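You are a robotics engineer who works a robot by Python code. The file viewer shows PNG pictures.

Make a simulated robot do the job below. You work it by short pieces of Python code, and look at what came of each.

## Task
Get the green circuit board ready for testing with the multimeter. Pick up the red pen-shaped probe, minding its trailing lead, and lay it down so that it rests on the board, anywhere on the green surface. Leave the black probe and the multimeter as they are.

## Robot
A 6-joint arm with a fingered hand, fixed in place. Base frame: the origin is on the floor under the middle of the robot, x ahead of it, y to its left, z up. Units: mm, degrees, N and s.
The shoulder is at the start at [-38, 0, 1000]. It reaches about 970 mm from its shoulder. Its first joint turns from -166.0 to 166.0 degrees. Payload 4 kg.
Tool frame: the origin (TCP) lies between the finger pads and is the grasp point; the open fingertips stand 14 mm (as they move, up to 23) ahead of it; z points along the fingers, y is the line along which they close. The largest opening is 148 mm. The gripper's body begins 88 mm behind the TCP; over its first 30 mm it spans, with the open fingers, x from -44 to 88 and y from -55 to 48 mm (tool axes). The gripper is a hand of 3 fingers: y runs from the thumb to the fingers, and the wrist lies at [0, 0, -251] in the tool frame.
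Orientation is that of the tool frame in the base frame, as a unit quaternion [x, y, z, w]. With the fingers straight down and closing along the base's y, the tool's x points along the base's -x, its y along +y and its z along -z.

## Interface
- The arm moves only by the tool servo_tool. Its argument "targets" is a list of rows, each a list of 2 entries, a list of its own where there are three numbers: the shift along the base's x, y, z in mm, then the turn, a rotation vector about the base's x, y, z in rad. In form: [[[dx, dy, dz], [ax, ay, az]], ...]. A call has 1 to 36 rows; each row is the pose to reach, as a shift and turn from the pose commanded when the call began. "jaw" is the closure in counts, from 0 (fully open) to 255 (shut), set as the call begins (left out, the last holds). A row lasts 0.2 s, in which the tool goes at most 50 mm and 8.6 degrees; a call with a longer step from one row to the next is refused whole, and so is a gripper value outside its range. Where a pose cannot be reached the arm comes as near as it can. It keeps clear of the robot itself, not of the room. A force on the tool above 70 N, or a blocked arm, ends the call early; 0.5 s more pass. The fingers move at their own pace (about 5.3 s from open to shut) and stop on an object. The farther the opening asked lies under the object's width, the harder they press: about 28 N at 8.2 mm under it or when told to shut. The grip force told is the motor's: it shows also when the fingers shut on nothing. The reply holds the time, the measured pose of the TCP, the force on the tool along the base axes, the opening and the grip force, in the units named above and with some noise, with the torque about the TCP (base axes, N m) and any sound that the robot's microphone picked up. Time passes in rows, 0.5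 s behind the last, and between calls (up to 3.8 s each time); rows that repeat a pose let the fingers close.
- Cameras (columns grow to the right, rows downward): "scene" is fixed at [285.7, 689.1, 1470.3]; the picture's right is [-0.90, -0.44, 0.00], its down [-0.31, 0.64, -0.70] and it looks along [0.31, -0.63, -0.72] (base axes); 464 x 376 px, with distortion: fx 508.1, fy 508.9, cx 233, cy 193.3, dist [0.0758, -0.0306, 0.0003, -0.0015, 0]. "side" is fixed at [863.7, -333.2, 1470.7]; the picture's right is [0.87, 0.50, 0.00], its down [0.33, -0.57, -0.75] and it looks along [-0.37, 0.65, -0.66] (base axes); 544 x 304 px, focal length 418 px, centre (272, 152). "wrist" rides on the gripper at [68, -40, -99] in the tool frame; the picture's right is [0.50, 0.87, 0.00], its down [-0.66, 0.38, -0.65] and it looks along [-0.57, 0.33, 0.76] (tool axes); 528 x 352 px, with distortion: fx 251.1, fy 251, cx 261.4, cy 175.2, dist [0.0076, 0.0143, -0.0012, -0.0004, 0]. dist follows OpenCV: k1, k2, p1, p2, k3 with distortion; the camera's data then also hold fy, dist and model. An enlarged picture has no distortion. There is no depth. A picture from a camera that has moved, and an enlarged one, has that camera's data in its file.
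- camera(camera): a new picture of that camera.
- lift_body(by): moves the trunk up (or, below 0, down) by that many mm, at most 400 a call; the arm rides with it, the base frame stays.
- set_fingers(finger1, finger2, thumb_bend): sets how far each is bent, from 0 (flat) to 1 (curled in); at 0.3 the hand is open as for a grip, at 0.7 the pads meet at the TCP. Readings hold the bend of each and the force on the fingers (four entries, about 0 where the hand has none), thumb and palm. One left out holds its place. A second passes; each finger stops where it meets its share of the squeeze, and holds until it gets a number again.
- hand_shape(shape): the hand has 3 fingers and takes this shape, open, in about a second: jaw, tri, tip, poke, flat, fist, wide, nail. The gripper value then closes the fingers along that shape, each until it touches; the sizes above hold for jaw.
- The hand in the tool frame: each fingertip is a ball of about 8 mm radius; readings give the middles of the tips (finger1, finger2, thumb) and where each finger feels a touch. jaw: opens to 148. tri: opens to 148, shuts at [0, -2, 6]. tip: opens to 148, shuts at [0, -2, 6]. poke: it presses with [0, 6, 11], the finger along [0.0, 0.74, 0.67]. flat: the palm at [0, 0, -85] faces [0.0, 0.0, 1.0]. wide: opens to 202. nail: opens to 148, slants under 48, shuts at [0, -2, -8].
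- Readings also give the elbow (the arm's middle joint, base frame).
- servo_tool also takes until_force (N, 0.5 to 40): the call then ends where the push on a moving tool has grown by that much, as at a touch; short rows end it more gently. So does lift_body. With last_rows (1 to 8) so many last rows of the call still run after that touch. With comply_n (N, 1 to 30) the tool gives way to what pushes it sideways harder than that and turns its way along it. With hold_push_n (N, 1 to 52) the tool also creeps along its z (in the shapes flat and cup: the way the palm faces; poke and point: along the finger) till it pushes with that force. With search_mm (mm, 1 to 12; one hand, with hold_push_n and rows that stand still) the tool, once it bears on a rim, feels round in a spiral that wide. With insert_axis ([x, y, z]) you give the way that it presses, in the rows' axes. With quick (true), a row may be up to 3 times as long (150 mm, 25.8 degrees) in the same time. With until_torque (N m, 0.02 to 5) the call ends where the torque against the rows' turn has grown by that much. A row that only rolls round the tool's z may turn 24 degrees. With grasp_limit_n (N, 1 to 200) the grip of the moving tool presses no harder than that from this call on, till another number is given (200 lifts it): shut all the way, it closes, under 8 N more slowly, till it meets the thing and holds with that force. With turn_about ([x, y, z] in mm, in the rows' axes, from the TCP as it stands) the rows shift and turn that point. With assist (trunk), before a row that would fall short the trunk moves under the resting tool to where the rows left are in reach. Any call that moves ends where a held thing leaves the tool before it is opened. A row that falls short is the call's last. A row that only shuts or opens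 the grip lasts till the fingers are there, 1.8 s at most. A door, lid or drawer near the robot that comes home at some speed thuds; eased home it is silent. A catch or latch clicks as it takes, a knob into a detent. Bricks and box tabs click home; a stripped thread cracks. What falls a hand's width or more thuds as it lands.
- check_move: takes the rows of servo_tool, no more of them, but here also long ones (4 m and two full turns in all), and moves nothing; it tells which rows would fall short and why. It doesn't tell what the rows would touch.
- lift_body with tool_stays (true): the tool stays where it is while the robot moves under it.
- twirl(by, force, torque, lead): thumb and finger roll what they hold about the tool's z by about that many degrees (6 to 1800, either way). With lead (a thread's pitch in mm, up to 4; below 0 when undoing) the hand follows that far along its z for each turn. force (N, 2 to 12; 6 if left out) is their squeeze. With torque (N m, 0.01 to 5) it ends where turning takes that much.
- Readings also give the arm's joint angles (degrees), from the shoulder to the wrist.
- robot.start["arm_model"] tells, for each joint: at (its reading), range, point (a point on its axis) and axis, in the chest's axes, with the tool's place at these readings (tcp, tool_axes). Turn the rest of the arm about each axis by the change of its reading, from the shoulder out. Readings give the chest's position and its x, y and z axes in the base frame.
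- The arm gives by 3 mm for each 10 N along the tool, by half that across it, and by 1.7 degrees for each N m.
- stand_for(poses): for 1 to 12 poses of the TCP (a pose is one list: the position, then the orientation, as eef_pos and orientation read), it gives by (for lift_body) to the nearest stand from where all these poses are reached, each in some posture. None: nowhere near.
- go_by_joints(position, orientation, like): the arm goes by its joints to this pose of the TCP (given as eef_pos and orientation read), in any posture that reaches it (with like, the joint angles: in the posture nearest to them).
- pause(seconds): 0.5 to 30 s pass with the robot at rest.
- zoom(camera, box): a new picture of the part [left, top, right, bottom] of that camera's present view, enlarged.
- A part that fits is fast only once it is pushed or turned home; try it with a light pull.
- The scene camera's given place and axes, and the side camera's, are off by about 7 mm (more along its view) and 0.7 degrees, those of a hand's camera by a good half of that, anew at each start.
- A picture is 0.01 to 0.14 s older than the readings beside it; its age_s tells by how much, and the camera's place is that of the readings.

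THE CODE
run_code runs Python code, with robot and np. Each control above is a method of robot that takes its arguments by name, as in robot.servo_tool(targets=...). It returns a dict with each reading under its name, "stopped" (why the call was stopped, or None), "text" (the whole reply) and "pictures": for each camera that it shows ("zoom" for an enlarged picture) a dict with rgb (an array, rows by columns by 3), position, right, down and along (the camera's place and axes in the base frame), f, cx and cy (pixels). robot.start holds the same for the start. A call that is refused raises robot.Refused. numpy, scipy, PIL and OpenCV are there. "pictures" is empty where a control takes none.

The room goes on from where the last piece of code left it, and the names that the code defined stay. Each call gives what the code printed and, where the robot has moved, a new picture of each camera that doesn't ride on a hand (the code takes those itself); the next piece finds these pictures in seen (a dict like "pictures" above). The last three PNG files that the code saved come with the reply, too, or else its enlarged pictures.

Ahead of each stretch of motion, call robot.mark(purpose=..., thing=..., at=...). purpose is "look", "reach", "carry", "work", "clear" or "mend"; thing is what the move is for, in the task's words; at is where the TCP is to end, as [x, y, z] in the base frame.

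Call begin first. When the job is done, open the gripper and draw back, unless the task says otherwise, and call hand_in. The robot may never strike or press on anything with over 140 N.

Request:
begin()

```text
The code runs in /workdir/runs/start0.
clock: 0.0
eef_pos: [386.7, 136.7, 1052.4]
orientation: [0.001, 1.0, 0.0, 0.0]
force: [0.6, 0.3, -0.5]
ft_torque: [-0.03, 0.02, 0.02]
grip_width: 147.9
grasp_force: 0.0
shape: jaw
bend: [0.3, 0.3, 0.3]
finger forces: [0.0, 0.1, 0.1, 0.1, 0.0, 0.0]
fingertips: [[71.2, 40.4, 6.0], [-71.1, 40.4, 5.9], [0.4, -82.4, 6.2]]
joint angles: [-21.0, -0.6, 0.0, 96.0, -4.2, 74.1, -68.3]
elbow: [67.3, 12.6, 1358.8]
trunk travel left (down, up): [-149.0, 168.0]
chest position: [-66.4, 0.4, 1005.9]
chest axes: [[0.9805, 0.0004, -0.1965], [-0.0004, 1.0, 0.0], [0.1965, 0.0001, 0.9805]]
at 0 s; pictures: scene, side
```

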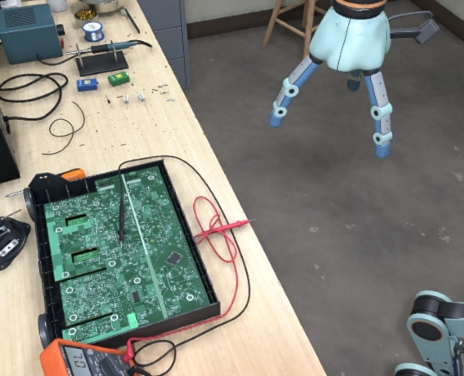

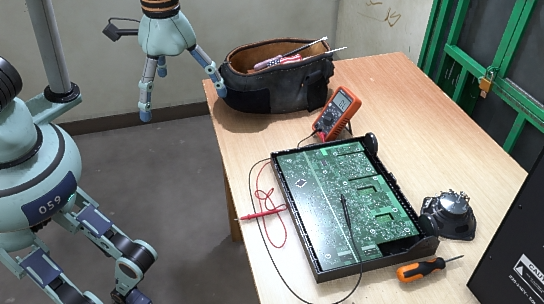

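```python
from PIL import Image
import cv2
print(robot.start.keys())
for k,v in robot.start['pictures'].items():
    print(k,{a:(b if a!='rgb' else b.shape) for a,b in v.items()})
print(robot.start['arm_model'])
z1=robot.zoom(camera='scene',box=[170,170,280,280])
z2=robot.zoom(camera='side',box=[215,170,315,260])
for z in (z1,z2):
    print(z['text']); print({a:(b if a!='rgb' else b.shape) for a,b in z['pictures']['zoom'].items()})
w=robot.camera(camera='wrist')
Image.fromarray(z1['pictures']['zoom']['rgb']).save('a.png')
Image.fromarray(z2['pictures']['zoom']['rgb']).save('b.png')
Image.fromarray(w['pictures']['wrist']['rgb']).resize((1056,704),Image.LANCZOS).save('c.png')
```

```text
dict_keys(['stopped', 'text', 'clock', 'eef_pos', 'orientation', 'force', 'ft_torque', 'grip_width', 'grasp_force', 'shape', 'bend', 'finger forces', 'fingertips', 'joint angles', 'elbow', 'trunk travel left (down, up)', 'chest position', 'chest axes', 'pictures', 'arm_model'])
scene {'position': array([ 285.7,  689.1, 1470.3]), 'right': array([-0.8996, -0.4367,  0.    ]), 'down': array([-0.3125,  0.6437, -0.6986]), 'along': array([ 0.3051, -0.6284, -0.7155]), 'f': 508.1, 'cx': 233.0, 'cy': 193.3, 'fy': 508.9, 'dist': array([ 0.0758, -0.0306,  0.0003, -0.0015,  0.    ]), 'model': 'radial', 'age_s': 0.096, 'rgb': (376, 464, 3)}
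wrist {'position': array([ 317.9,   96. , 1149. ]), 'right': array([-0.4994,  0.8664, -0.0009]), 'down': array([0.6549, 0.3782, 0.6543]), 'along': array([ 0.5673,  0.3261, -0.7563]), 'f': 251.1, 'cx': 261.4, 'cy': 175.2, 'fy': 251.0, 'dist': array([ 0.0076,  0.0143, -0.0012, -0.0004,  0.    ]), 'model': 'radial', 'age_s': 0.042, 'rgb': (352, 528, 3)}
side {'position': array([ 863.7, -333.2, 1470.7]), 'right': array([0.8657, 0.5005, 0.    ]), 'down': array([ 0.3319, -0.5741, -0.7485]), 'along': array([-0.3746,  0.648 , -0.6632]), 'f': 417.6, 'cx': 272.0, 'cy': 152.0, 'age_s': 0.052, 'rgb': (304, 544, 3)}
{'at': [-20.95, -0.62, 0.0, 96.0, -4.18, 74.07, -68.28], 'range': [[-164.0, 164.0], [-84.0, 118.0], [0.0, 0.0], [2.0, 147.0], [-164.0, 164.0], [-115.0, 115.0], [-172.0, 172.0]], 'point': [[30.0, 0.0, -167.5], [30.0, 0.0, 0.0], [28.9, -0.4, 112.3], [61.7, 12.1, 374.8], [167.8, 52.8, 402.3], [386.3, 136.5, 380.3], [400.1, 136.5, 311.6]], 'axis': [[0.0, 0.0, -1.0], [-0.3576, 0.9339, 0.0], [0.0, 0.0, 0.0], [-0.3576, 0.9339, 0.0], [0.9298, 0.356, -0.0937], [-0.3631, 0.9289, -0.0726], [0.1964, 0.0001, -0.9805]], 'slides': [False, False, False, False, False, False, False], 'tcp': [435.6, 136.5, 134.5], 'tool_axes': [[-0.9805, -0.0003, -0.1964], [-0.0003, 1.0, 0.0], [0.1964, 0.0001, -0.9805]]}
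3.47 times; it has an f, cx and cy of its own
{'position': array([ 285.7,  689.1, 1470.3]), 'right': array([-0.8996, -0.4367,  0.    ]), 'down': array([-0.3125,  0.6437, -0.6986]), 'along': array([ 0.3051, -0.6284, -0.7155]), 'f': 1762.5, 'cx': 259.5, 'cy': 80.5, 'age_s': 0.096, 'rgb': (380, 464, 3)}
3.38 times; it has an f, cx and cy of its own
{'position': array([ 863.7, -333.2, 1470.7]), 'right': array([0.8657, 0.5005, 0.    ]), 'down': array([ 0.3319, -0.5741, -0.7485]), 'along': array([-0.3746,  0.648 , -0.6632]), 'f': 1410.6, 'cx': 295.6, 'cy': -60.8, 'age_s': 0.052, 'rgb': (304, 544, 3)}
at 0 s; pictures: a.png, b.png, c.png
```

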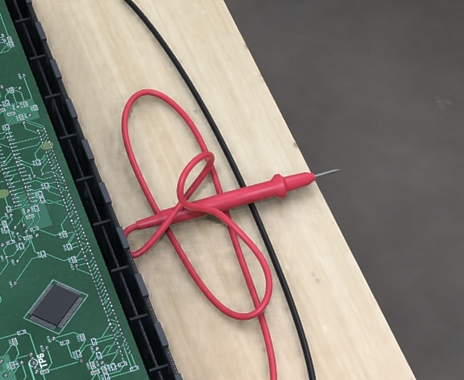

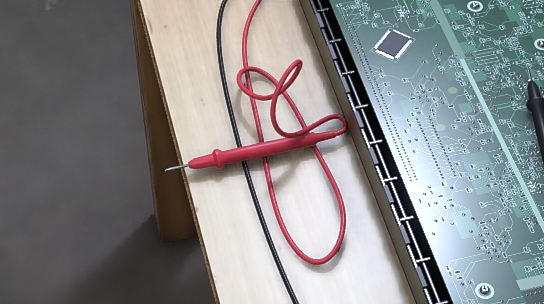

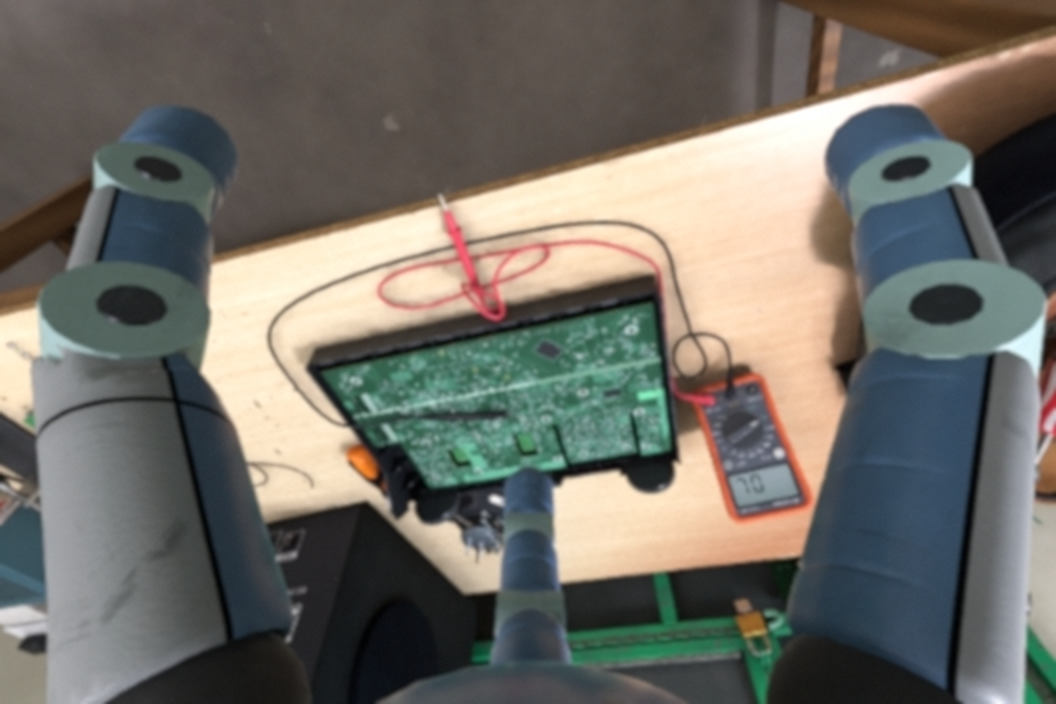

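```python
def ray(p,u,v):
    f=p['f']; fy=p.get('fy',f)
    if 'dist' in p:
        K=np.array([[f,0,p['cx']],[0,fy,p['cy']],[0,0,1.]])
        x,y=cv2.undistortPoints(np.array([[[u,v]]],float),K,np.array(p['dist']))[0,0]
    else:
        x,y=(u-p['cx'])/f,(v-p['cy'])/fy
    d=np.array(p['along'])+x*np.array(p['right'])+y*np.array(p['down'])
    return np.array(p['position'],float),d/np.linalg.norm(d)
def tri(*obs):
    A=np.zeros((3,3));b=np.zeros(3);R=[ray(*o) for o in obs]
    for o,d in R:
        M=np.eye(3)-np.outer(d,d);A+=M;b+=M@o
    X=np.linalg.solve(A,b)
    return X.round(1),[round(float(np.linalg.norm(np.cross(X-o,d))),1) for o,d in R]
def onz(p,u,v,z):
    o,d=ray(p,u,v);return (o+d*(z-o[2])/d[2]).round(1)
def proj(p,X):
    d=np.array(X,float)-p['position'];c=np.array([d@p['right'],d@p['down'],d@p['along']])
    f=p['f'];fy=p.get('fy',f)
    K=np.array([[f,0,p['cx']],[0,fy,p['cy']],[0,0,1.]])
    return cv2.projectPoints(c.reshape(1,3),np.zeros(3),np.zeros(3),K,np.array(p.get('dist',np.zeros(5)),float))[0].ravel()
def save(p,n,s=2):
    im=Image.fromarray(p['rgb']);im.resize((im.width*s,im.height*s),Image.LANCZOS).save(n)
A=z1['pictures']['zoom'];B=z2['pictures']['zoom'];W0=w['pictures']['wrist']
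print('tip',tri((A,339,169.5),(B,165,170.5)),tri((A,339,169.5),(B,165,170.5),(W0,220,96.5)))
print('nose',tri((A,314,177),(B,189,164.5)))
print('guard',tri((A,279,185.5),(B,218,158)))
print('tail',tri((A,137,224),(B,336,134)))
print('chip',tri((A,55,306),(B,393,44)),tri((A,55,306),(B,393,44),(W0,274,174.5)))
A2=robot.zoom(camera='scene',box=[185,198,262,260])['pictures']['zoom']
B2=robot.zoom(camera='side',box=[218,182,308,233])['pictures']['zoom']
W2=robot.zoom(camera='wrist',box=[175,85,295,165])['pictures']['zoom']
save(A2,'a.png');save(B2,'b.png');save(W2,'c.png')
```

```text
tip (array([512.9, 117.2, 775.5]), [3.6, 3.6]) (array([506.1, 120.1, 769.3]), [11.5, 0.3, 11.5])
nose (array([522.9, 128.4, 775.8]), [3.0, 3.0])
guard (array([536.4, 141.9, 776.2]), [3.4, 3.4])
tail (array([590.7, 197. , 775.7]), [3.0, 3.0])
chip (array([593.2, 271.3, 793.8]), [3.3, 3.3]) (array([588.2, 273.6, 787.5]), [10.1, 1.1, 10.4])
at 0 s; pictures: a.png, b.png, c.png
```

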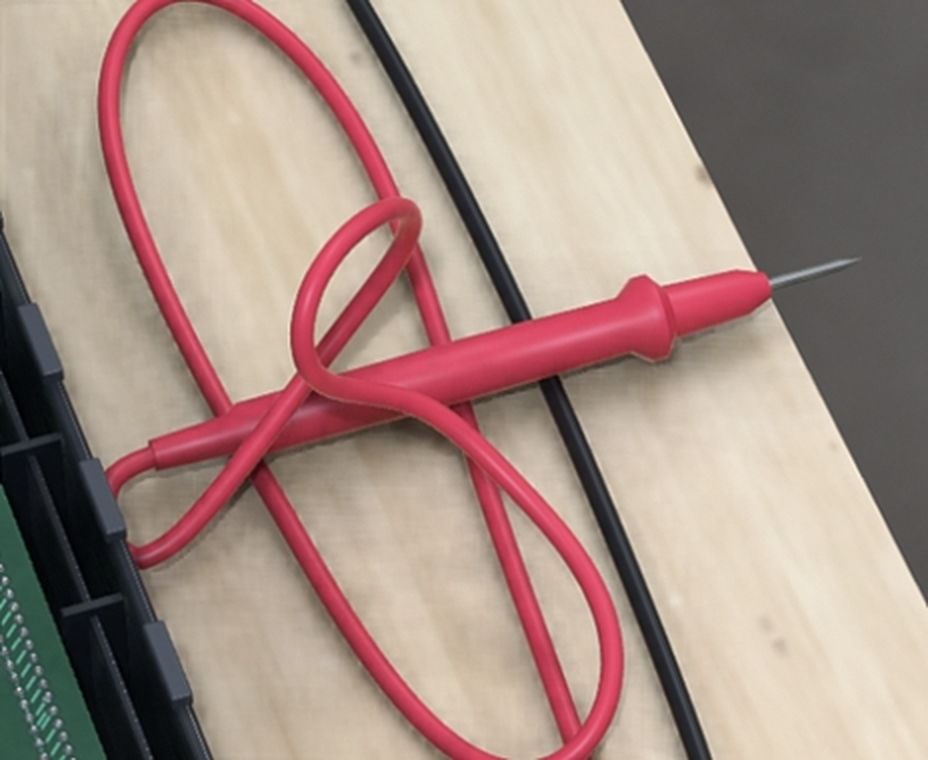

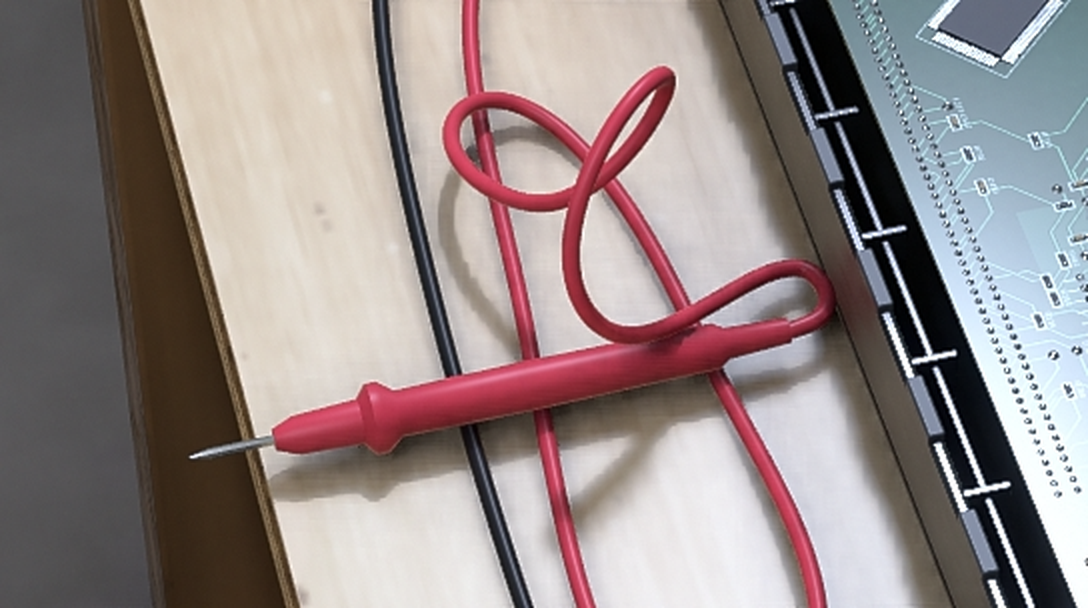

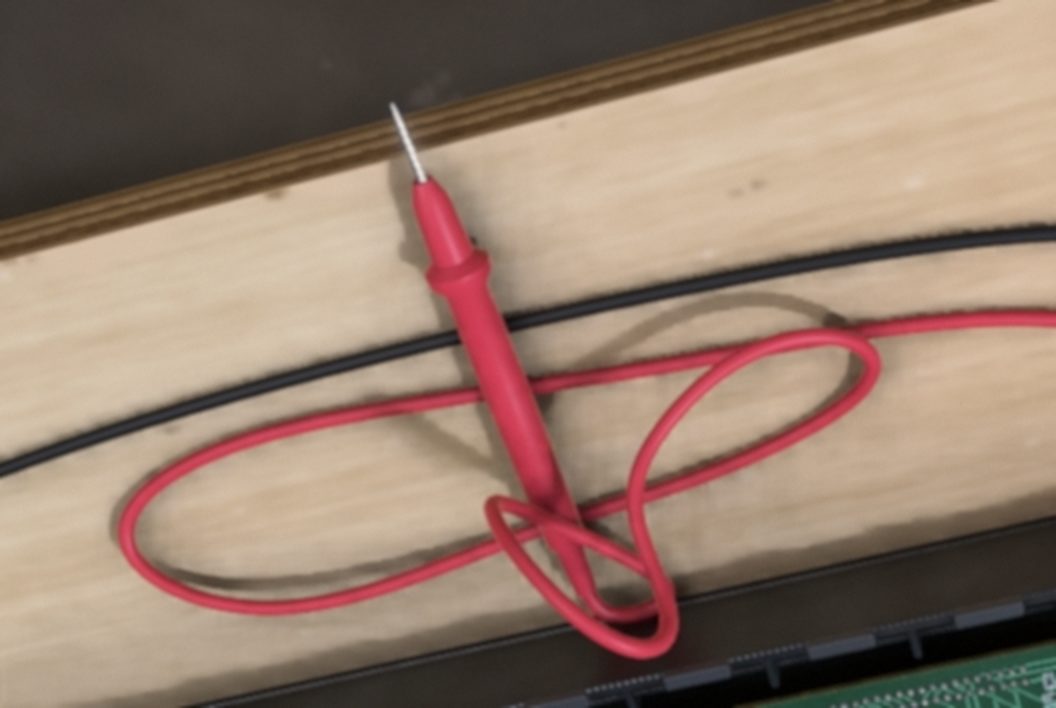

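```python
A3=robot.zoom(camera='scene',box=[20,150,260,376])['pictures']['zoom']
B3=robot.zoom(camera='side',box=[225,80,450,304])['pictures']['zoom']
W3=robot.zoom(camera='wrist',box=[125,85,415,275])['pictures']['zoom']
save(A3,'a.png');save(B3,'b.png');save(W3,'c.png')
```

```text
at 0 s; pictures: a.png, b.png, c.png
```

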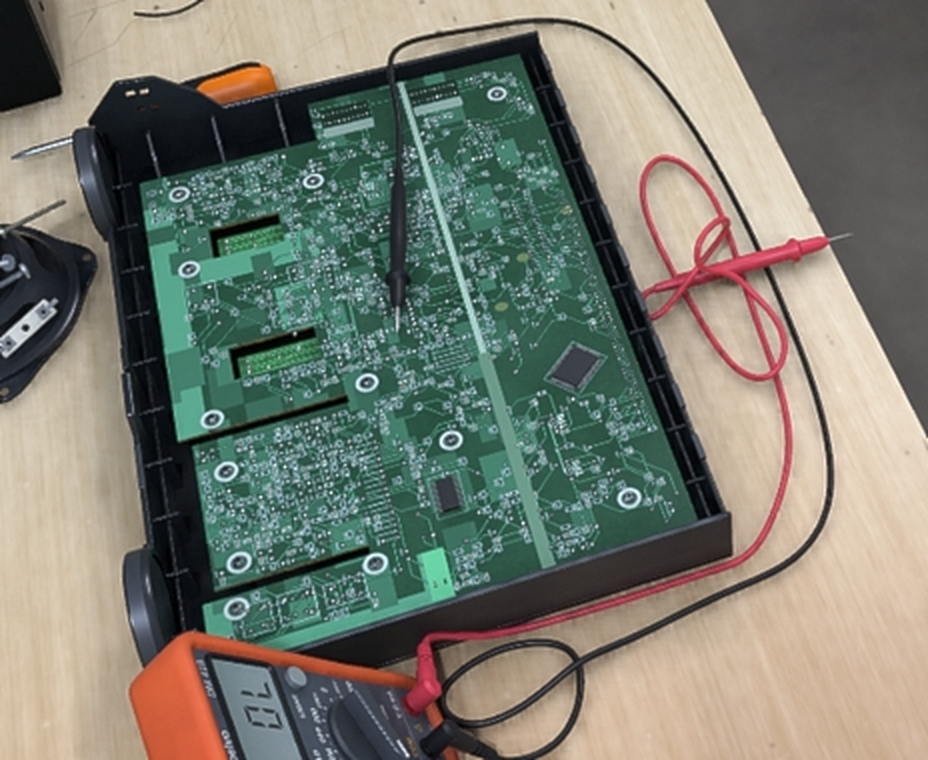

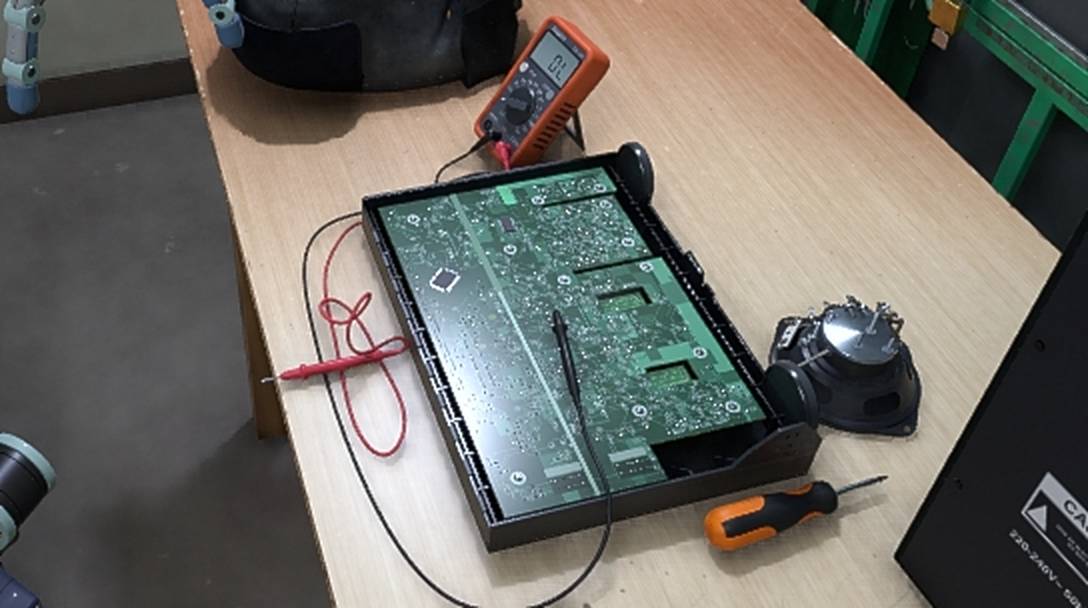

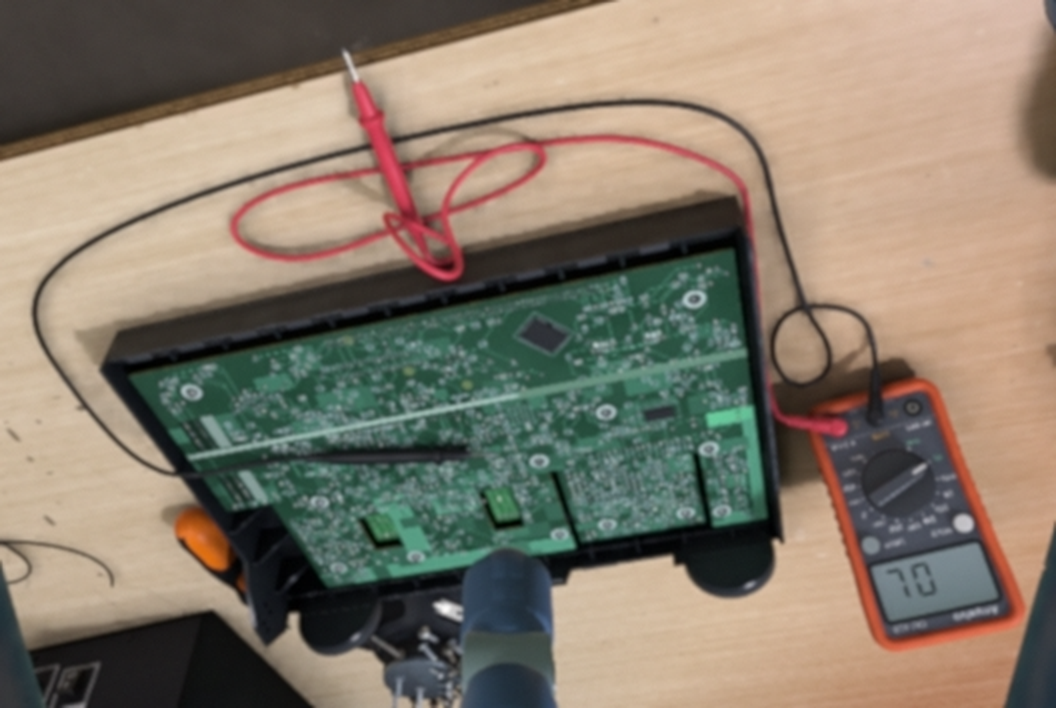

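```python
from scipy.spatial.transform import Rotation as Rot
A4=robot.zoom(camera='scene',box=[255,55,405,170])['pictures']['zoom']
B4=robot.zoom(camera='side',box=[110,45,250,130])['pictures']['zoom']
s=robot.start
R0=Rot.from_quat(s['orientation']);T0=np.array(s['eef_pos'])
tips=T0+R0.apply(np.array(s['fingertips']))
print(tips)
def draw(p,pts,n,s=2,r=8):
    im=np.array(Image.fromarray(p['rgb']).resize((p['rgb'].shape[1]*s,p['rgb'].shape[0]*s),Image.LANCZOS))
    for X in pts:
        u=(proj(p,X)+.5)*s-.5
        rr=r*p['f']*s/((np.array(X)-p['position'])@p['along'])
        cv2.circle(im,(int(round(u[0])),int(round(u[1]))),max(1,int(rr)),(255,255,0),1)
    Image.fromarray(im).save(n)
draw(A4,tips,'a.png');draw(B4,tips,'b.png');draw(W0,tips,'c.png')
for t in tips: print(proj(A4,t)*2+.5,proj(B4,t)*2+.5,proj(W0,t)*2+.5)
```

```text
[[ 315.58094232  177.24231906 1046.4       ]
 [ 457.88065772  176.95771934 1046.5       ]
 [ 386.13520096   54.3009648  1046.2       ]]
[845.83812372 667.5182519 ] [402.1366312 190.8248913] [876.94162098 163.32327631]
[185.05207754 472.19930998] [827.17449067 335.53540434] [524.17945002 502.07717651]
[671.02554589 259.73481528] [281.04026777 500.44180264] [177.01689322 161.29079113]
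at 0 s; pictures: a.png, b.png, c.png
```

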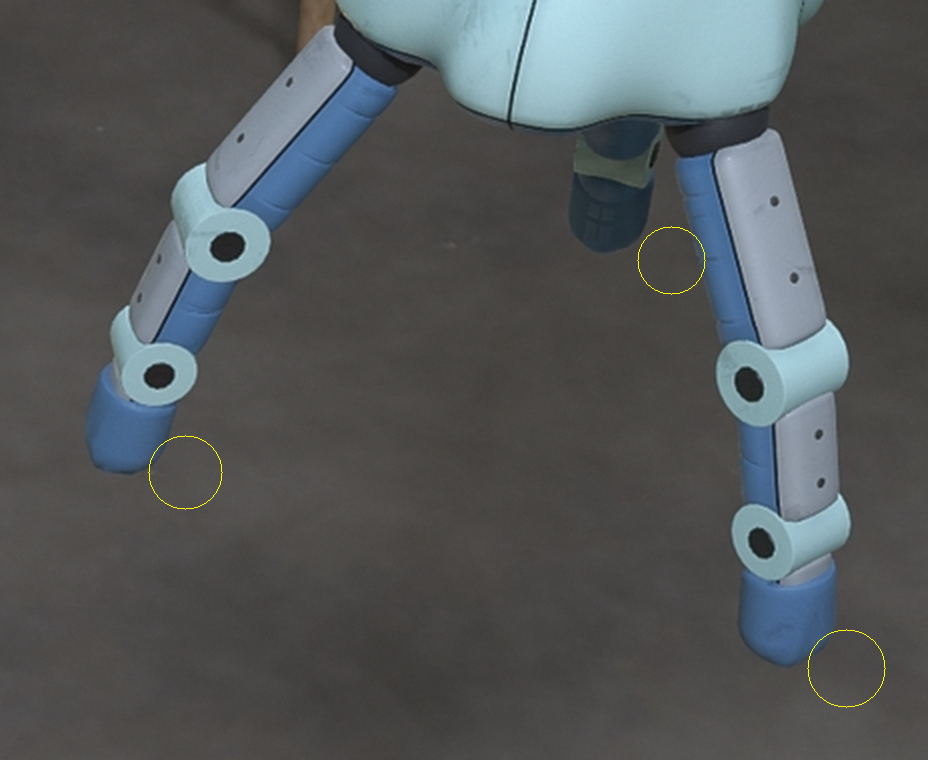

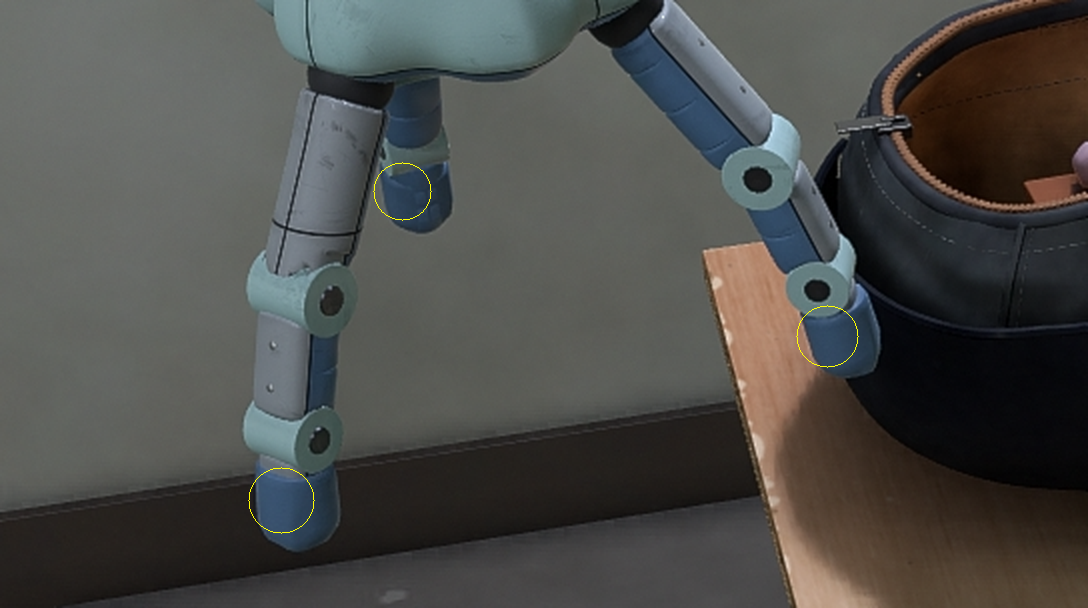

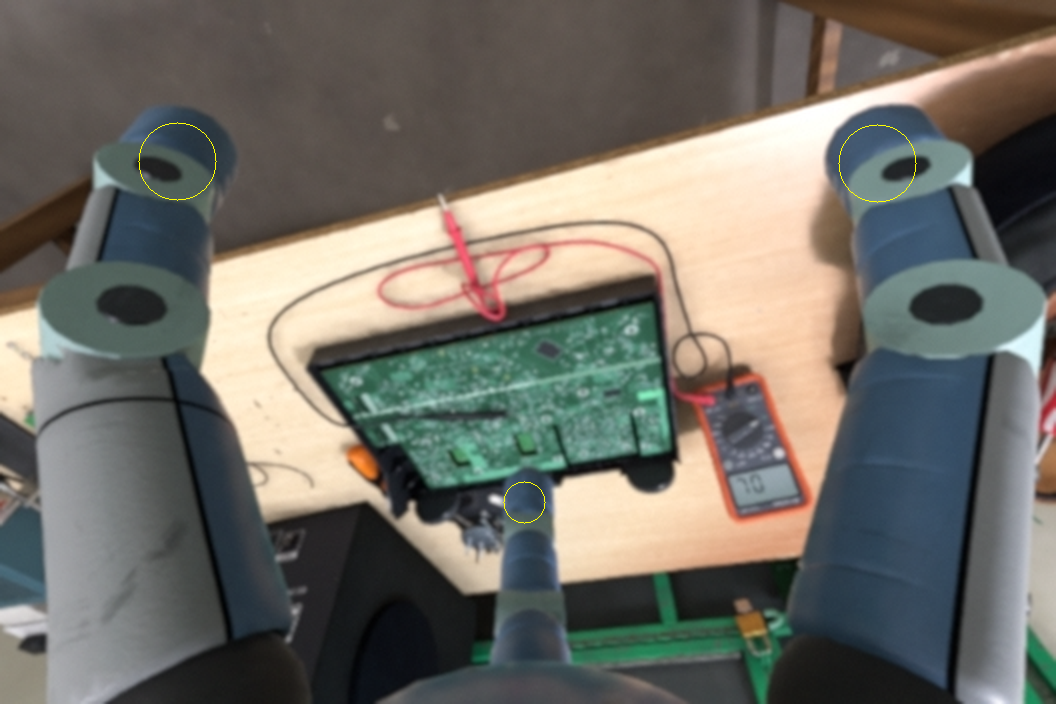

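```python
from scipy.optimize import least_squares
for p in (A,A2,A3,A4): p['cam']='scene'
for p in (B,B2,B3,B4): p['cam']='side'
for p in (W0,W2,W3): p['cam']='wrist'
def h(u,v,s=2): return ((u+.5)/s-.5,(v+.5)/s-.5)
obs={}
def add(n,*l,sig=0.35):
    for p,u,v in l: obs.setdefault(n,[]).append((p,*h(u,v),sig))
S=[((497,93),(518,478),(191,392)),((629,497),(414,219),(694,299)),((451,440),(510,249),(605,412)),((366,382),(564,280),(539,461)),((313,181),(640,411),(319,502)),((179,194),(733,407),(339,569)),((189,269),(699,352),(416,556)),((212,419),(646,267),(559,535)),((226,471),(628,241),(607,524)),((239,563),(606,203),(686,513)),((236,608),(599,187),(723,511)),((376,564),(539,200),(708,449))]
for i,(a,b,c) in enumerate(S): add(f's{i+1}',(A3,*a),(B3,*b),(W3,*c))
add('chip',(A3,576,368),(B3,445,280),(W3,544,333))
add('tip',(A2,860,259),(B2,190,457),(W2,393,103))
add('nose',(A2,769,283),(B2,274,441),(W2,422,184))
add('guard',(A2,650,318),(B2,378,418),(W2,458,269))
add('tail',(A2,153,455),(B2,790,330))
add('f1',(A4,787,622),(B4,419,201),sig=.8);add('f2',(A4,127,433),(B4,846,343),sig=.8);add('th',(A4,608,215),(B4,298,512),sig=.8)
add('f1',(W0,881,160),sig=2);add('f2',(W0,528,495),sig=2);add('th',(W0,179,160),sig=2)
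known={'f1':tips[0],'f2':tips[1],'th':tips[2]}
F0={'scene':508,'side':418,'wrist':251}
cams=['scene','side','wrist']
def corr(p,c):
    M=np.array([p['right'],p['down'],p['along']]).T
    M2=M@Rot.from_rotvec(c[3:]).as_matrix()
    q=dict(p);q['position']=p['position']+M@c[:3];q['right'],q['down'],q['along']=M2.T
    return q
def BA():
    global C,P
    names=[n for n in obs if n not in known]
    x0=np.concatenate([np.zeros(18)]+[tri(*[o[:3] for o in obs[n]])[0] for n in names])
    def res(x):
        r=[]
        for i,c in enumerate(cams):
            k=.55 if c=='wrist' else 1
            r+=list(x[6*i:6*i+6]/(k*np.array([5,5,8,.009,.009,.009])))
        for n in obs:
            X=known[n] if n in known else x[18+3*names.index(n):][:3]
            for p,u,v,sg in obs[n]:
                i=cams.index(p['cam'])
                r+=list((proj(corr(p,x[6*i:6*i+6]),X)-[u,v])*F0[p['cam']]/p['f']/sg)
        return np.array(r)
    o=least_squares(res,x0,x_scale=np.array([5,5,5,.01,.01,.01]*3+[5]*(3*len(names))),loss='soft_l1')
    C={c:o.x[6*i:6*i+6] for i,c in enumerate(cams)}
    P={n:o.x[18+3*i:][:3] for i,n in enumerate(names)}
    cov=np.linalg.inv(o.jac.T@o.jac);sd=np.sqrt(np.diag(cov))
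    print('rms',np.sqrt(np.mean(o.fun**2)),np.abs(o.fun).max())
    for c in C: print(c,C[c][:3].round(1),np.degrees(C[c][3:]).round(2))
    for i,n in enumerate(P): print(n,P[n].round(1),sd[18+3*i:][:3].round(1))
BA()
def cc(p): return corr(p,C[p['cam']])
```

```text
rms 0.4655003474931298 1.6505374178463113
scene [ 2.8 -0.1  1.8] [-0.75  0.8   0.34]
side [-0.4 -2.8  3.6] [-0.06 -0.39  0.32]
wrist [-1.   0.4 -1.1] [-0.3  -0.06  0.07]
s1 [714.1 126.1 786.7] [2.4 1.8 2.5]
s2 [521.8 326.4 787.7] [1.7 1.7 2.2]
s3 [612.1 334.3 787.2] [2.  1.9 2.5]
s4 [666.9 323.6 787. ] [2.3 2.  2.6]
s5 [768.5 225.3 786.3] [2.7 2.  2.8]
s6 [827.3 263.7 786.3] [3.  2.2 3.1]
s7 [789.  303.  786.6] [2.8 2.2 3. ]
s8 [721.  372.4 786.8] [2.6 2.2 2.9]
s9 [696.6 393.3 787.4] [2.5 2.2 2.8]
s10 [661.8 429.7 787.6] [2.4 2.3 2.8]
s11 [648.9 448.2 787.8] [2.3 2.4 2.8]
s12 [607.3 404.1 787.2] [2.1 2.1 2.6]
chip [579.8 273.3 787.1] [1.9 1.7 2.3]
tip [497.3 120.9 768. ] [1.6 1.4 2.1]
nose [508.2 131.5 768.4] [1.7 1.4 2.2]
guard [521.4 144.9 767.9] [1.7 1.4 2.2]
tail [576.2 199.8 767.8] [1.9 1.6 2.4]
at 0 s; pictures: none, as the robot has not moved
```

```python
from scipy.interpolate import splprep,splev
la=[(153,455),(125,468),(108,505),(140,556),(175,540),(220,492),(270,428),(320,358),(370,297),(405,245),(410,215),(395,207),(360,228),(320,275),(302,330),(312,370),(345,388),(410,402),(470,440),(540,512),(590,580),(610,650),(598,720),(560,762),(500,770),(430,722),(360,640),(300,550),(262,475),(215,395),(160,280),(118,170),(110,90),(135,20),(190,-15),(250,10),(320,80),(385,190),(415,260),(440,340),(470,430),(520,590),(570,730)]
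lb=[(790,330),(820,318),(826,292),(805,270),(770,275),(700,310),(640,334),(595,318),(572,265),(580,190),(610,130),(650,82),(667,78),(662,110),(630,155),(590,186),(540,202),(490,188),(455,150),(460,112),(495,100),(550,122),(610,185),(650,240),(685,305),(722,380),(780,490),(815,600)]
def dense(l,n=400):
    t,u=splprep(np.array(l,float).T,s=0);return np.array(splev(np.linspace(0,1,n),t)).T
da=dense(la[:32]);db=dense(lb)
a2,b2,w2=cc(A2),cc(B2),cc(W2)
ra=np.array([ray(a2,*h(*q))[1] for q in da]);rb=np.array([ray(b2,*h(*q))[1] for q in db])
bl=b2['position']-a2['position']
n=np.cross(ra[:,None],rb[None]);D=np.abs(n@bl)/np.linalg.norm(n,axis=2)
N=len(da);acc=np.full((N+1,N+1),1e9);acc[0,0]=0
for i in range(N):
    for j in range(N): acc[i+1,j+1]=D[i,j]+min(acc[i,j],acc[i,j+1]+.1,acc[i+1,j]+.1)
i=j=N;path=[]
while i>0 and j>0:
    path.append((i-1,j-1));k=np.argmin([acc[i-1,j-1],acc[i-1,j],acc[i,j-1]])
    i,j=(i-1,j-1) if k==0 else ((i-1,j) if k==1 else (i,j-1))
path=path[::-1]
L=np.array([tri((a2,*h(*da[i])),(b2,*h(*db[j])))[0] for i,j in path])
ax=(P['tail']-P['tip']);ax[2]=0;ax/=np.linalg.norm(ax);lat=np.array([-ax[1],ax[0],0])
def loc(X): d=np.array(X)-P['guard'];return np.array([d@ax,d@lat,np.array(X)[...,2]]).T.round(1)
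print(ax,np.degrees(np.arctan2(ax[1],ax[0])))
print(loc(L[::14]))
draw(w2,L[::5],'a.png',r=1)
print('knot',tri((a2,*h(776,647)),(b2,*h(322,209)),(w2,*h(757,183))))
for nme,q in [('black',[(360,5),(450,165),(520,315),(555,390),(630,570),(700,750)]),('red',la[30:])]:
    print(nme,[tuple(loc(onz(a2,*h(*x),761.3))[:2]) for x in q])
print('edge',[tuple(loc(onz(a2,*h(*x),759.5))[:2]) for x in [(622,0),(775,303),(927,605)]])
a3,b3,w3=cc(A3),cc(B3),cc(W3)
for nme,o in {'trayc1':((729,514),(364,199),(742,230)),'trayc2':((537,33),(490,526),(104,368)),'trayb1':((731,556),None,(737,196)),'trayb2':(None,(490,551),(119,332)),'blacktip':((397,332),(553,297),(487,453)),'blackguard':((398,278),(560,329),(437,455)),'blacktail':((399,170),(578,405),None)}.items():
    X,e=tri(*[(p,*h(*q)) for p,q in zip((a3,b3,w3),o) if q]);print(nme,X,e,loc(X))
for n_ in P: print(n_,loc(P[n_]))
d=(P['guard']-a2['position'])@a2['along'];print('mm/px',d/a2['f']/2)
```

```text
[0.70720294 0.70701061 0.        ] 44.992207566808176
[[ 77.6  -0.  767.8]
 [ 86.3   5.8 765.9]
 [ 84.1  15.7 765.5]
 [ 73.7  12.7 767.8]
 [ 64.8   7.3 771. ]
 [ 55.9   1.3 774.4]
 [ 47.1  -3.1 779.7]
 [ 39.6  -4.1 788.4]
 [ 36.7  -1.4 800.2]
 [ 38.4   2.9 809.8]
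 [ 43.5   7.2 817.1]
 [ 50.5  14.  820.7]
 [ 58.5  20.6 819.1]
 [ 60.3  23.2 808.8]
 [ 54.   22.5 799. ]
 [ 45.9  22.  792.8]
 [ 37.6  26.4 786.2]
 [ 32.6  34.3 781.2]
 [ 28.4  43.9 777.9]
 [ 27.5  55.3 776. ]
 [ 30.1  64.6 771.3]
 [ 37.9  71.  767.6]
 [ 47.2  67.8 764. ]
 [ 52.8  58.  762.5]
 [ 56.5  46.3 762.6]
 [ 59.4  34.  762.4]
 [ 61.3  21.  762.4]
 [ 62.3   8.3 763.3]
 [ 63.6  -4.3 763.3]
 [ 65.  -16.8 763.6]
 [ 66.  -29.5 765.5]
 [ 66.3 -42.7 767.2]
 [ 65.8 -54.5 767.1]]
knot (array([481.4, 187.5, 760.4]), [0.2, 0.1, 0.3])
black [(np.float64(18.4), np.float64(-81.1)), (np.float64(16.1), np.float64(-44.4)), (np.float64(16.0), np.float64(-12.3)), (np.float64(16.0), np.float64(3.2)), (np.float64(17.1), np.float64(38.7)), (np.float64(18.9), np.float64(72.2))]
red [(np.float64(65.1), np.float64(-37.2)), (np.float64(64.5), np.float64(-60.6)), (np.float64(60.9), np.float64(-77.0)), (np.float64(52.9), np.float64(-90.0)), (np.float64(42.4), np.float64(-94.2)), (np.float64(35.1), np.float64(-85.9)), (np.float64(29.4), np.float64(-68.1)), (np.float64(27.1), np.float64(-42.9)), (np.float64(27.3), np.float64(-28.0)), (np.float64(29.0), np.float64(-11.8)), (np.float64(30.4), np.float64(6.2)), (np.float64(33.4), np.float64(36.8)), (np.float64(35.0), np.float64(62.8))]
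edge [(np.float64(-21.6), np.float64(-69.8)), (np.float64(-21.7), np.float64(-3.0)), (np.float64(-21.8), np.float64(57.9))]
trayc1 [474.6 318.3 794.5] [0.2, 2.1, 2.3] [ 89.5 155.7 794.5]
trayc2 [714.9  79.  791.8] [1.1, 0.8, 0.9] [  90.2 -183.5  791.8]
trayb1 [473.2 320.5 762.2] [0.1, 0.1] [ 90.  158.2 762.2]
trayb2 [716.3  78.8 760.9] [0.2, 0.2] [  91.1 -184.6  760.9]
blacktip [668.9 292.9 792.6] [2.1, 2.0, 3.1] [2.089e+02 3.000e-01 7.926e+02]
blackguard [686.4 265.9 792.4] [0.1, 0.1, 0.2] [202.2 -31.1 792.4]
blacktail [727.4 203.2 792.1] [0.1, 0.1] [ 186.9 -104.5  792.1]
s1 [ 123.  -149.6  786.7]
s2 [128.6 128.1 787.7]
s3 [198.   69.7 787.2]
s4 [229.2  23.5 787. ]
s5 [ 231.6 -117.8  786.3]
s6 [ 300.3 -132.3  786.3]
s7 [301.  -77.4 786.6]
s8 [301.9  19.7 786.8]
s9 [299.5  51.8 787.4]
s10 [300.7 102.1 787.6]
s11 [304.6 124.3 787.8]
s12 [244.  122.5 787.2]
chip [132.   49.4 787.1]
tip [-34.1   0.  768. ]
nose [-1.880e+01 -2.000e-01  7.684e+02]
guard [  0.    0.  767.9]
tail [ 77.5   0.  767.8]
mm/px 0.1493985730025708
at 0 s; pictures: a.png
```

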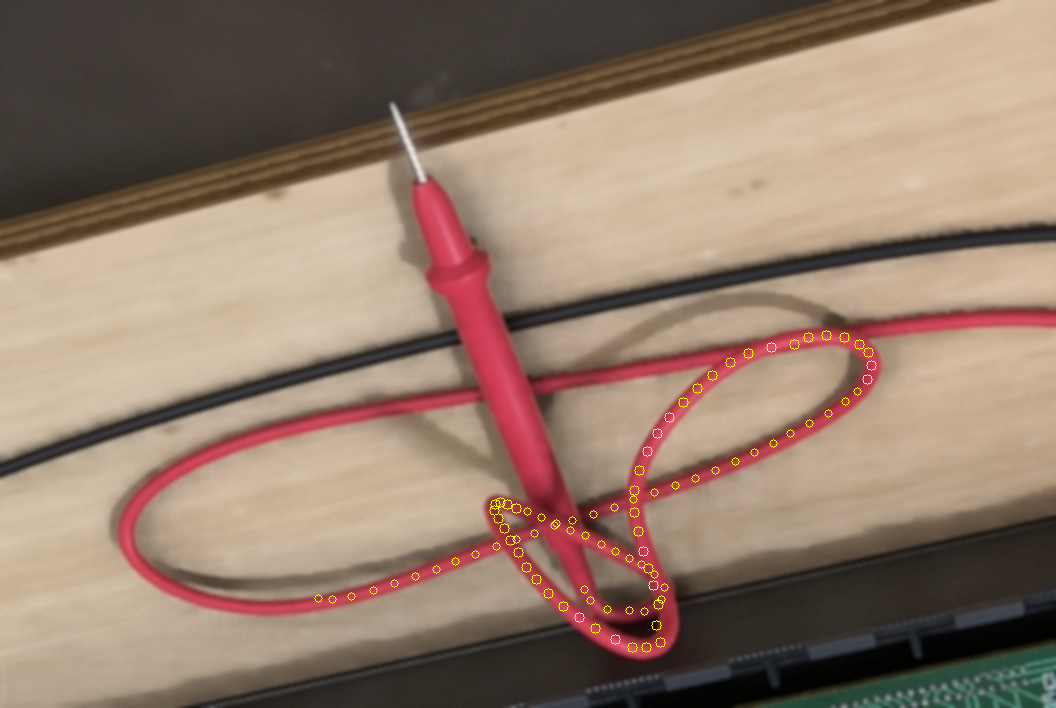

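```python
G0=P['guard'].copy()
def glob(s_,t_,z_): X=G0+s_*ax+t_*lat; return np.array([X[0],X[1],z_])
def prof(n,ramp=3):
    v=np.minimum(1,np.minimum(np.arange(1,n+1),np.arange(n,0,-1))/(ramp+1.));return np.cumsum(v)/v.sum()
def Rdown(yaw_y):
    a=np.radians(yaw_y);y=np.array([np.cos(a),np.sin(a),0]);z=np.array([0,0,-1.]);return Rot.from_matrix(np.array([np.cross(y,z),y,z]).T)
hover=glob(22.5,-5,848)
rv=(Rdown(-45)*R0.inv()).as_rotvec();print(np.degrees(rv))
d=hover-T0
rows=[]
for u in prof(20):
    uh=1-(1-u)**1.6
    rows.append([[d[0]*uh,d[1]*uh,d[2]*u],list(rv*u)])
rows=np.array(rows).tolist()
ck=robot.check_move(targets=rows);print(ck['text'])
print(robot.stand_for(poses=[list(glob(22.5,-5,778))+list(Rdown(-45).as_quat()),list(glob(165,40,805))+list(Rdown(45).as_quat())])['text'])
```

```text
[   0.            0.         -134.88540848]
every row is in reach
fingertips at the last pose, as now bent (base frame): [[620.0, 178.0, 841.0], [519.0, 78.0, 841.0], [482.0, 215.0, 841.0]]
by: None
at 0 s; pictures: scene, side
```

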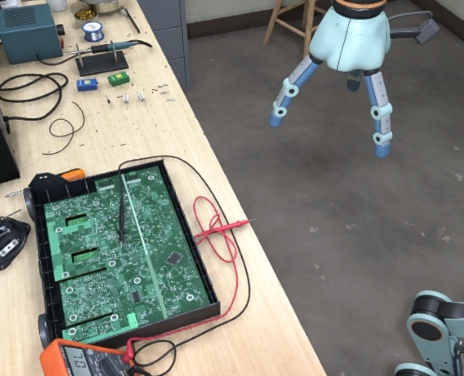

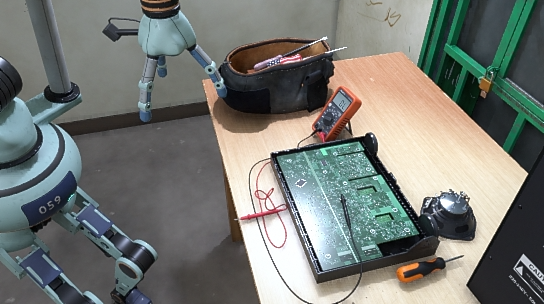

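```python
def chk(X,R,T=T0,Rc=R0,pre=[]):
    r=robot.check_move(targets=pre+[[(X-T).tolist(),(R*Rc.inv()).as_rotvec().tolist()]]);return r['text']
pre=[rows[-1]]
print(chk(glob(22.5,-5,778),Rdown(-45),pre=pre))
for s_,t_,z_ in [(165,40,805),(165,40,850),(150,40,805),(150,0,805),(140,0,805),(130,-20,805),(150,80,805)]:
    X=glob(s_,t_,z_);print(s_,t_,X.round(),np.hypot(X[0]+38,X[1]).round(),chk(X,Rdown(45),pre=pre).split('fingertips')[0])
```

```text
every row is in reach
fingertips at the last pose, as now bent (base frame): [[620.0, 178.0, 771.0], [519.0, 78.0, 771.0], [482.0, 215.0, 771.0]]
165 40 [610. 290. 805.] 710.0 every row is in reach

165 40 [610. 290. 850.] 710.0 every row is in reach

150 40 [599. 279. 805.] 696.0 every row is in reach

150 0 [627. 251. 805.] 711.0 every row is in reach

140 0 [620. 244. 805.] 702.0 every row is in reach

130 -20 [627. 223. 805.] 702.0 every row is in reach

150 80 [571. 308. 805.] 682.0 every row is in reach
at 0 s; pictures: scene, side
```

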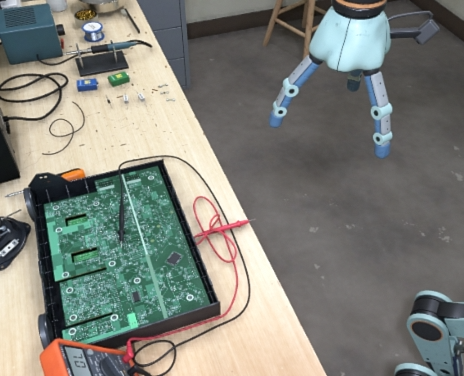

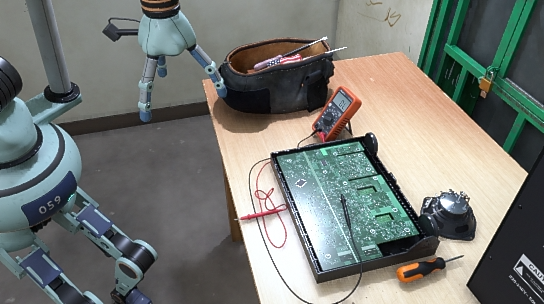

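```python
for s_,t_,z_ in [(175,40,805),(185,40,805),(200,40,805)]:
    X=glob(s_,t_,z_);print(s_,t_,X.round(),np.hypot(X[0]+38,X[1]).round(),chk(X,Rdown(45),pre=pre).split('fingertips')[0])
robot.mark(purpose='reach',thing='red probe',at=glob(22.5,-5,779).round(1).tolist())
r=robot.servo_tool(targets=rows,jaw=198)
Tc=hover.copy();Rc=Rdown(-45)
print(r['text'])
def tipsof(r): return np.array(r['eef_pos'])+Rot.from_quat(r['orientation']).apply(np.array(r['fingertips']))
print(loc(tipsof(r)))
def zz(cam,box):
    p=robot.zoom(camera=cam,box=box)['pictures']['zoom'];p['cam']=cam;return p
def wr():
    q=robot.camera(camera='wrist');p=q['pictures']['wrist'];p['cam']='wrist';return p
W5=wr();A5=zz('scene',[175,160,295,260]);B5=zz('side',[190,150,320,235])
draw(cc(A5),tipsof(r),'a.png');draw(cc(B5),tipsof(r),'b.png');draw(cc(W5),[P['tip'],P['nose'],P['guard'],P['tail']],'c.png',r=1)
```

```text
175 40 [617. 297. 805.] 719.0 every row is in reach

185 40 [624. 304. 805.] 728.0 would fall short: row 2 (row 2: the arm is stretched; short by 8.0 mm and 3.0 degrees; the last pose is in reach with the trunk moved by 100.0 mm; with assist the robot looks for a place from which the rows are in reach)

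200 40 [635. 315. 805.] 743.0 would fall short: row 2 (row 2: the arm is stretched; short by 24.0 mm and 11.0 degrees; no clear posture reaches the last pose from here; it does with the tool turned by [21.0, -21.0, 0.0] degrees about the base axes; with assist the robot looks for a place from which the rows are in reach)

clock: 4.4
eef_pos: [540.2, 156.2, 848.7]
orientation: [0.923, 0.384, -0.002, 0.003]
force: [-0.1, -0.2, 0.8]
ft_torque: [0.01, 0.02, -0.04]
grip_width: 33.9
grasp_force: 0.1
shape: jaw
bend: [0.61, 0.61, 0.61]
finger forces: [0.0, 0.0, 0.0, 0.1, 0.0, 0.0]
fingertips: [[20.9, 11.6, 6.1], [-21.2, 12.0, 6.4], [-0.1, -25.2, 5.9]]
joint angles: [-16.1, 32.4, 0.0, 78.0, -3.9, 58.9, 62.6]
elbow: [239.7, 61.8, 1248.6]
joints allow a turn about the tool's z of: [110.0, -230.0]
trunk travel left (down, up): [-149.0, 168.0]
chest position: [-66.3, 0.4, 1005.9]
chest axes: [[0.9805, 0.0, -0.1965], [0.0, 1.0, 0.0], [0.1965, 0.0, 0.9805]]
[[ 4.220e+01 -1.690e+01  8.425e+02]
 [ 1.000e-01 -1.740e+01  8.425e+02]
 [ 2.100e+01  1.980e+01  8.427e+02]]
at 4 s; pictures: scene, side, a.png, b.png, c.png
```

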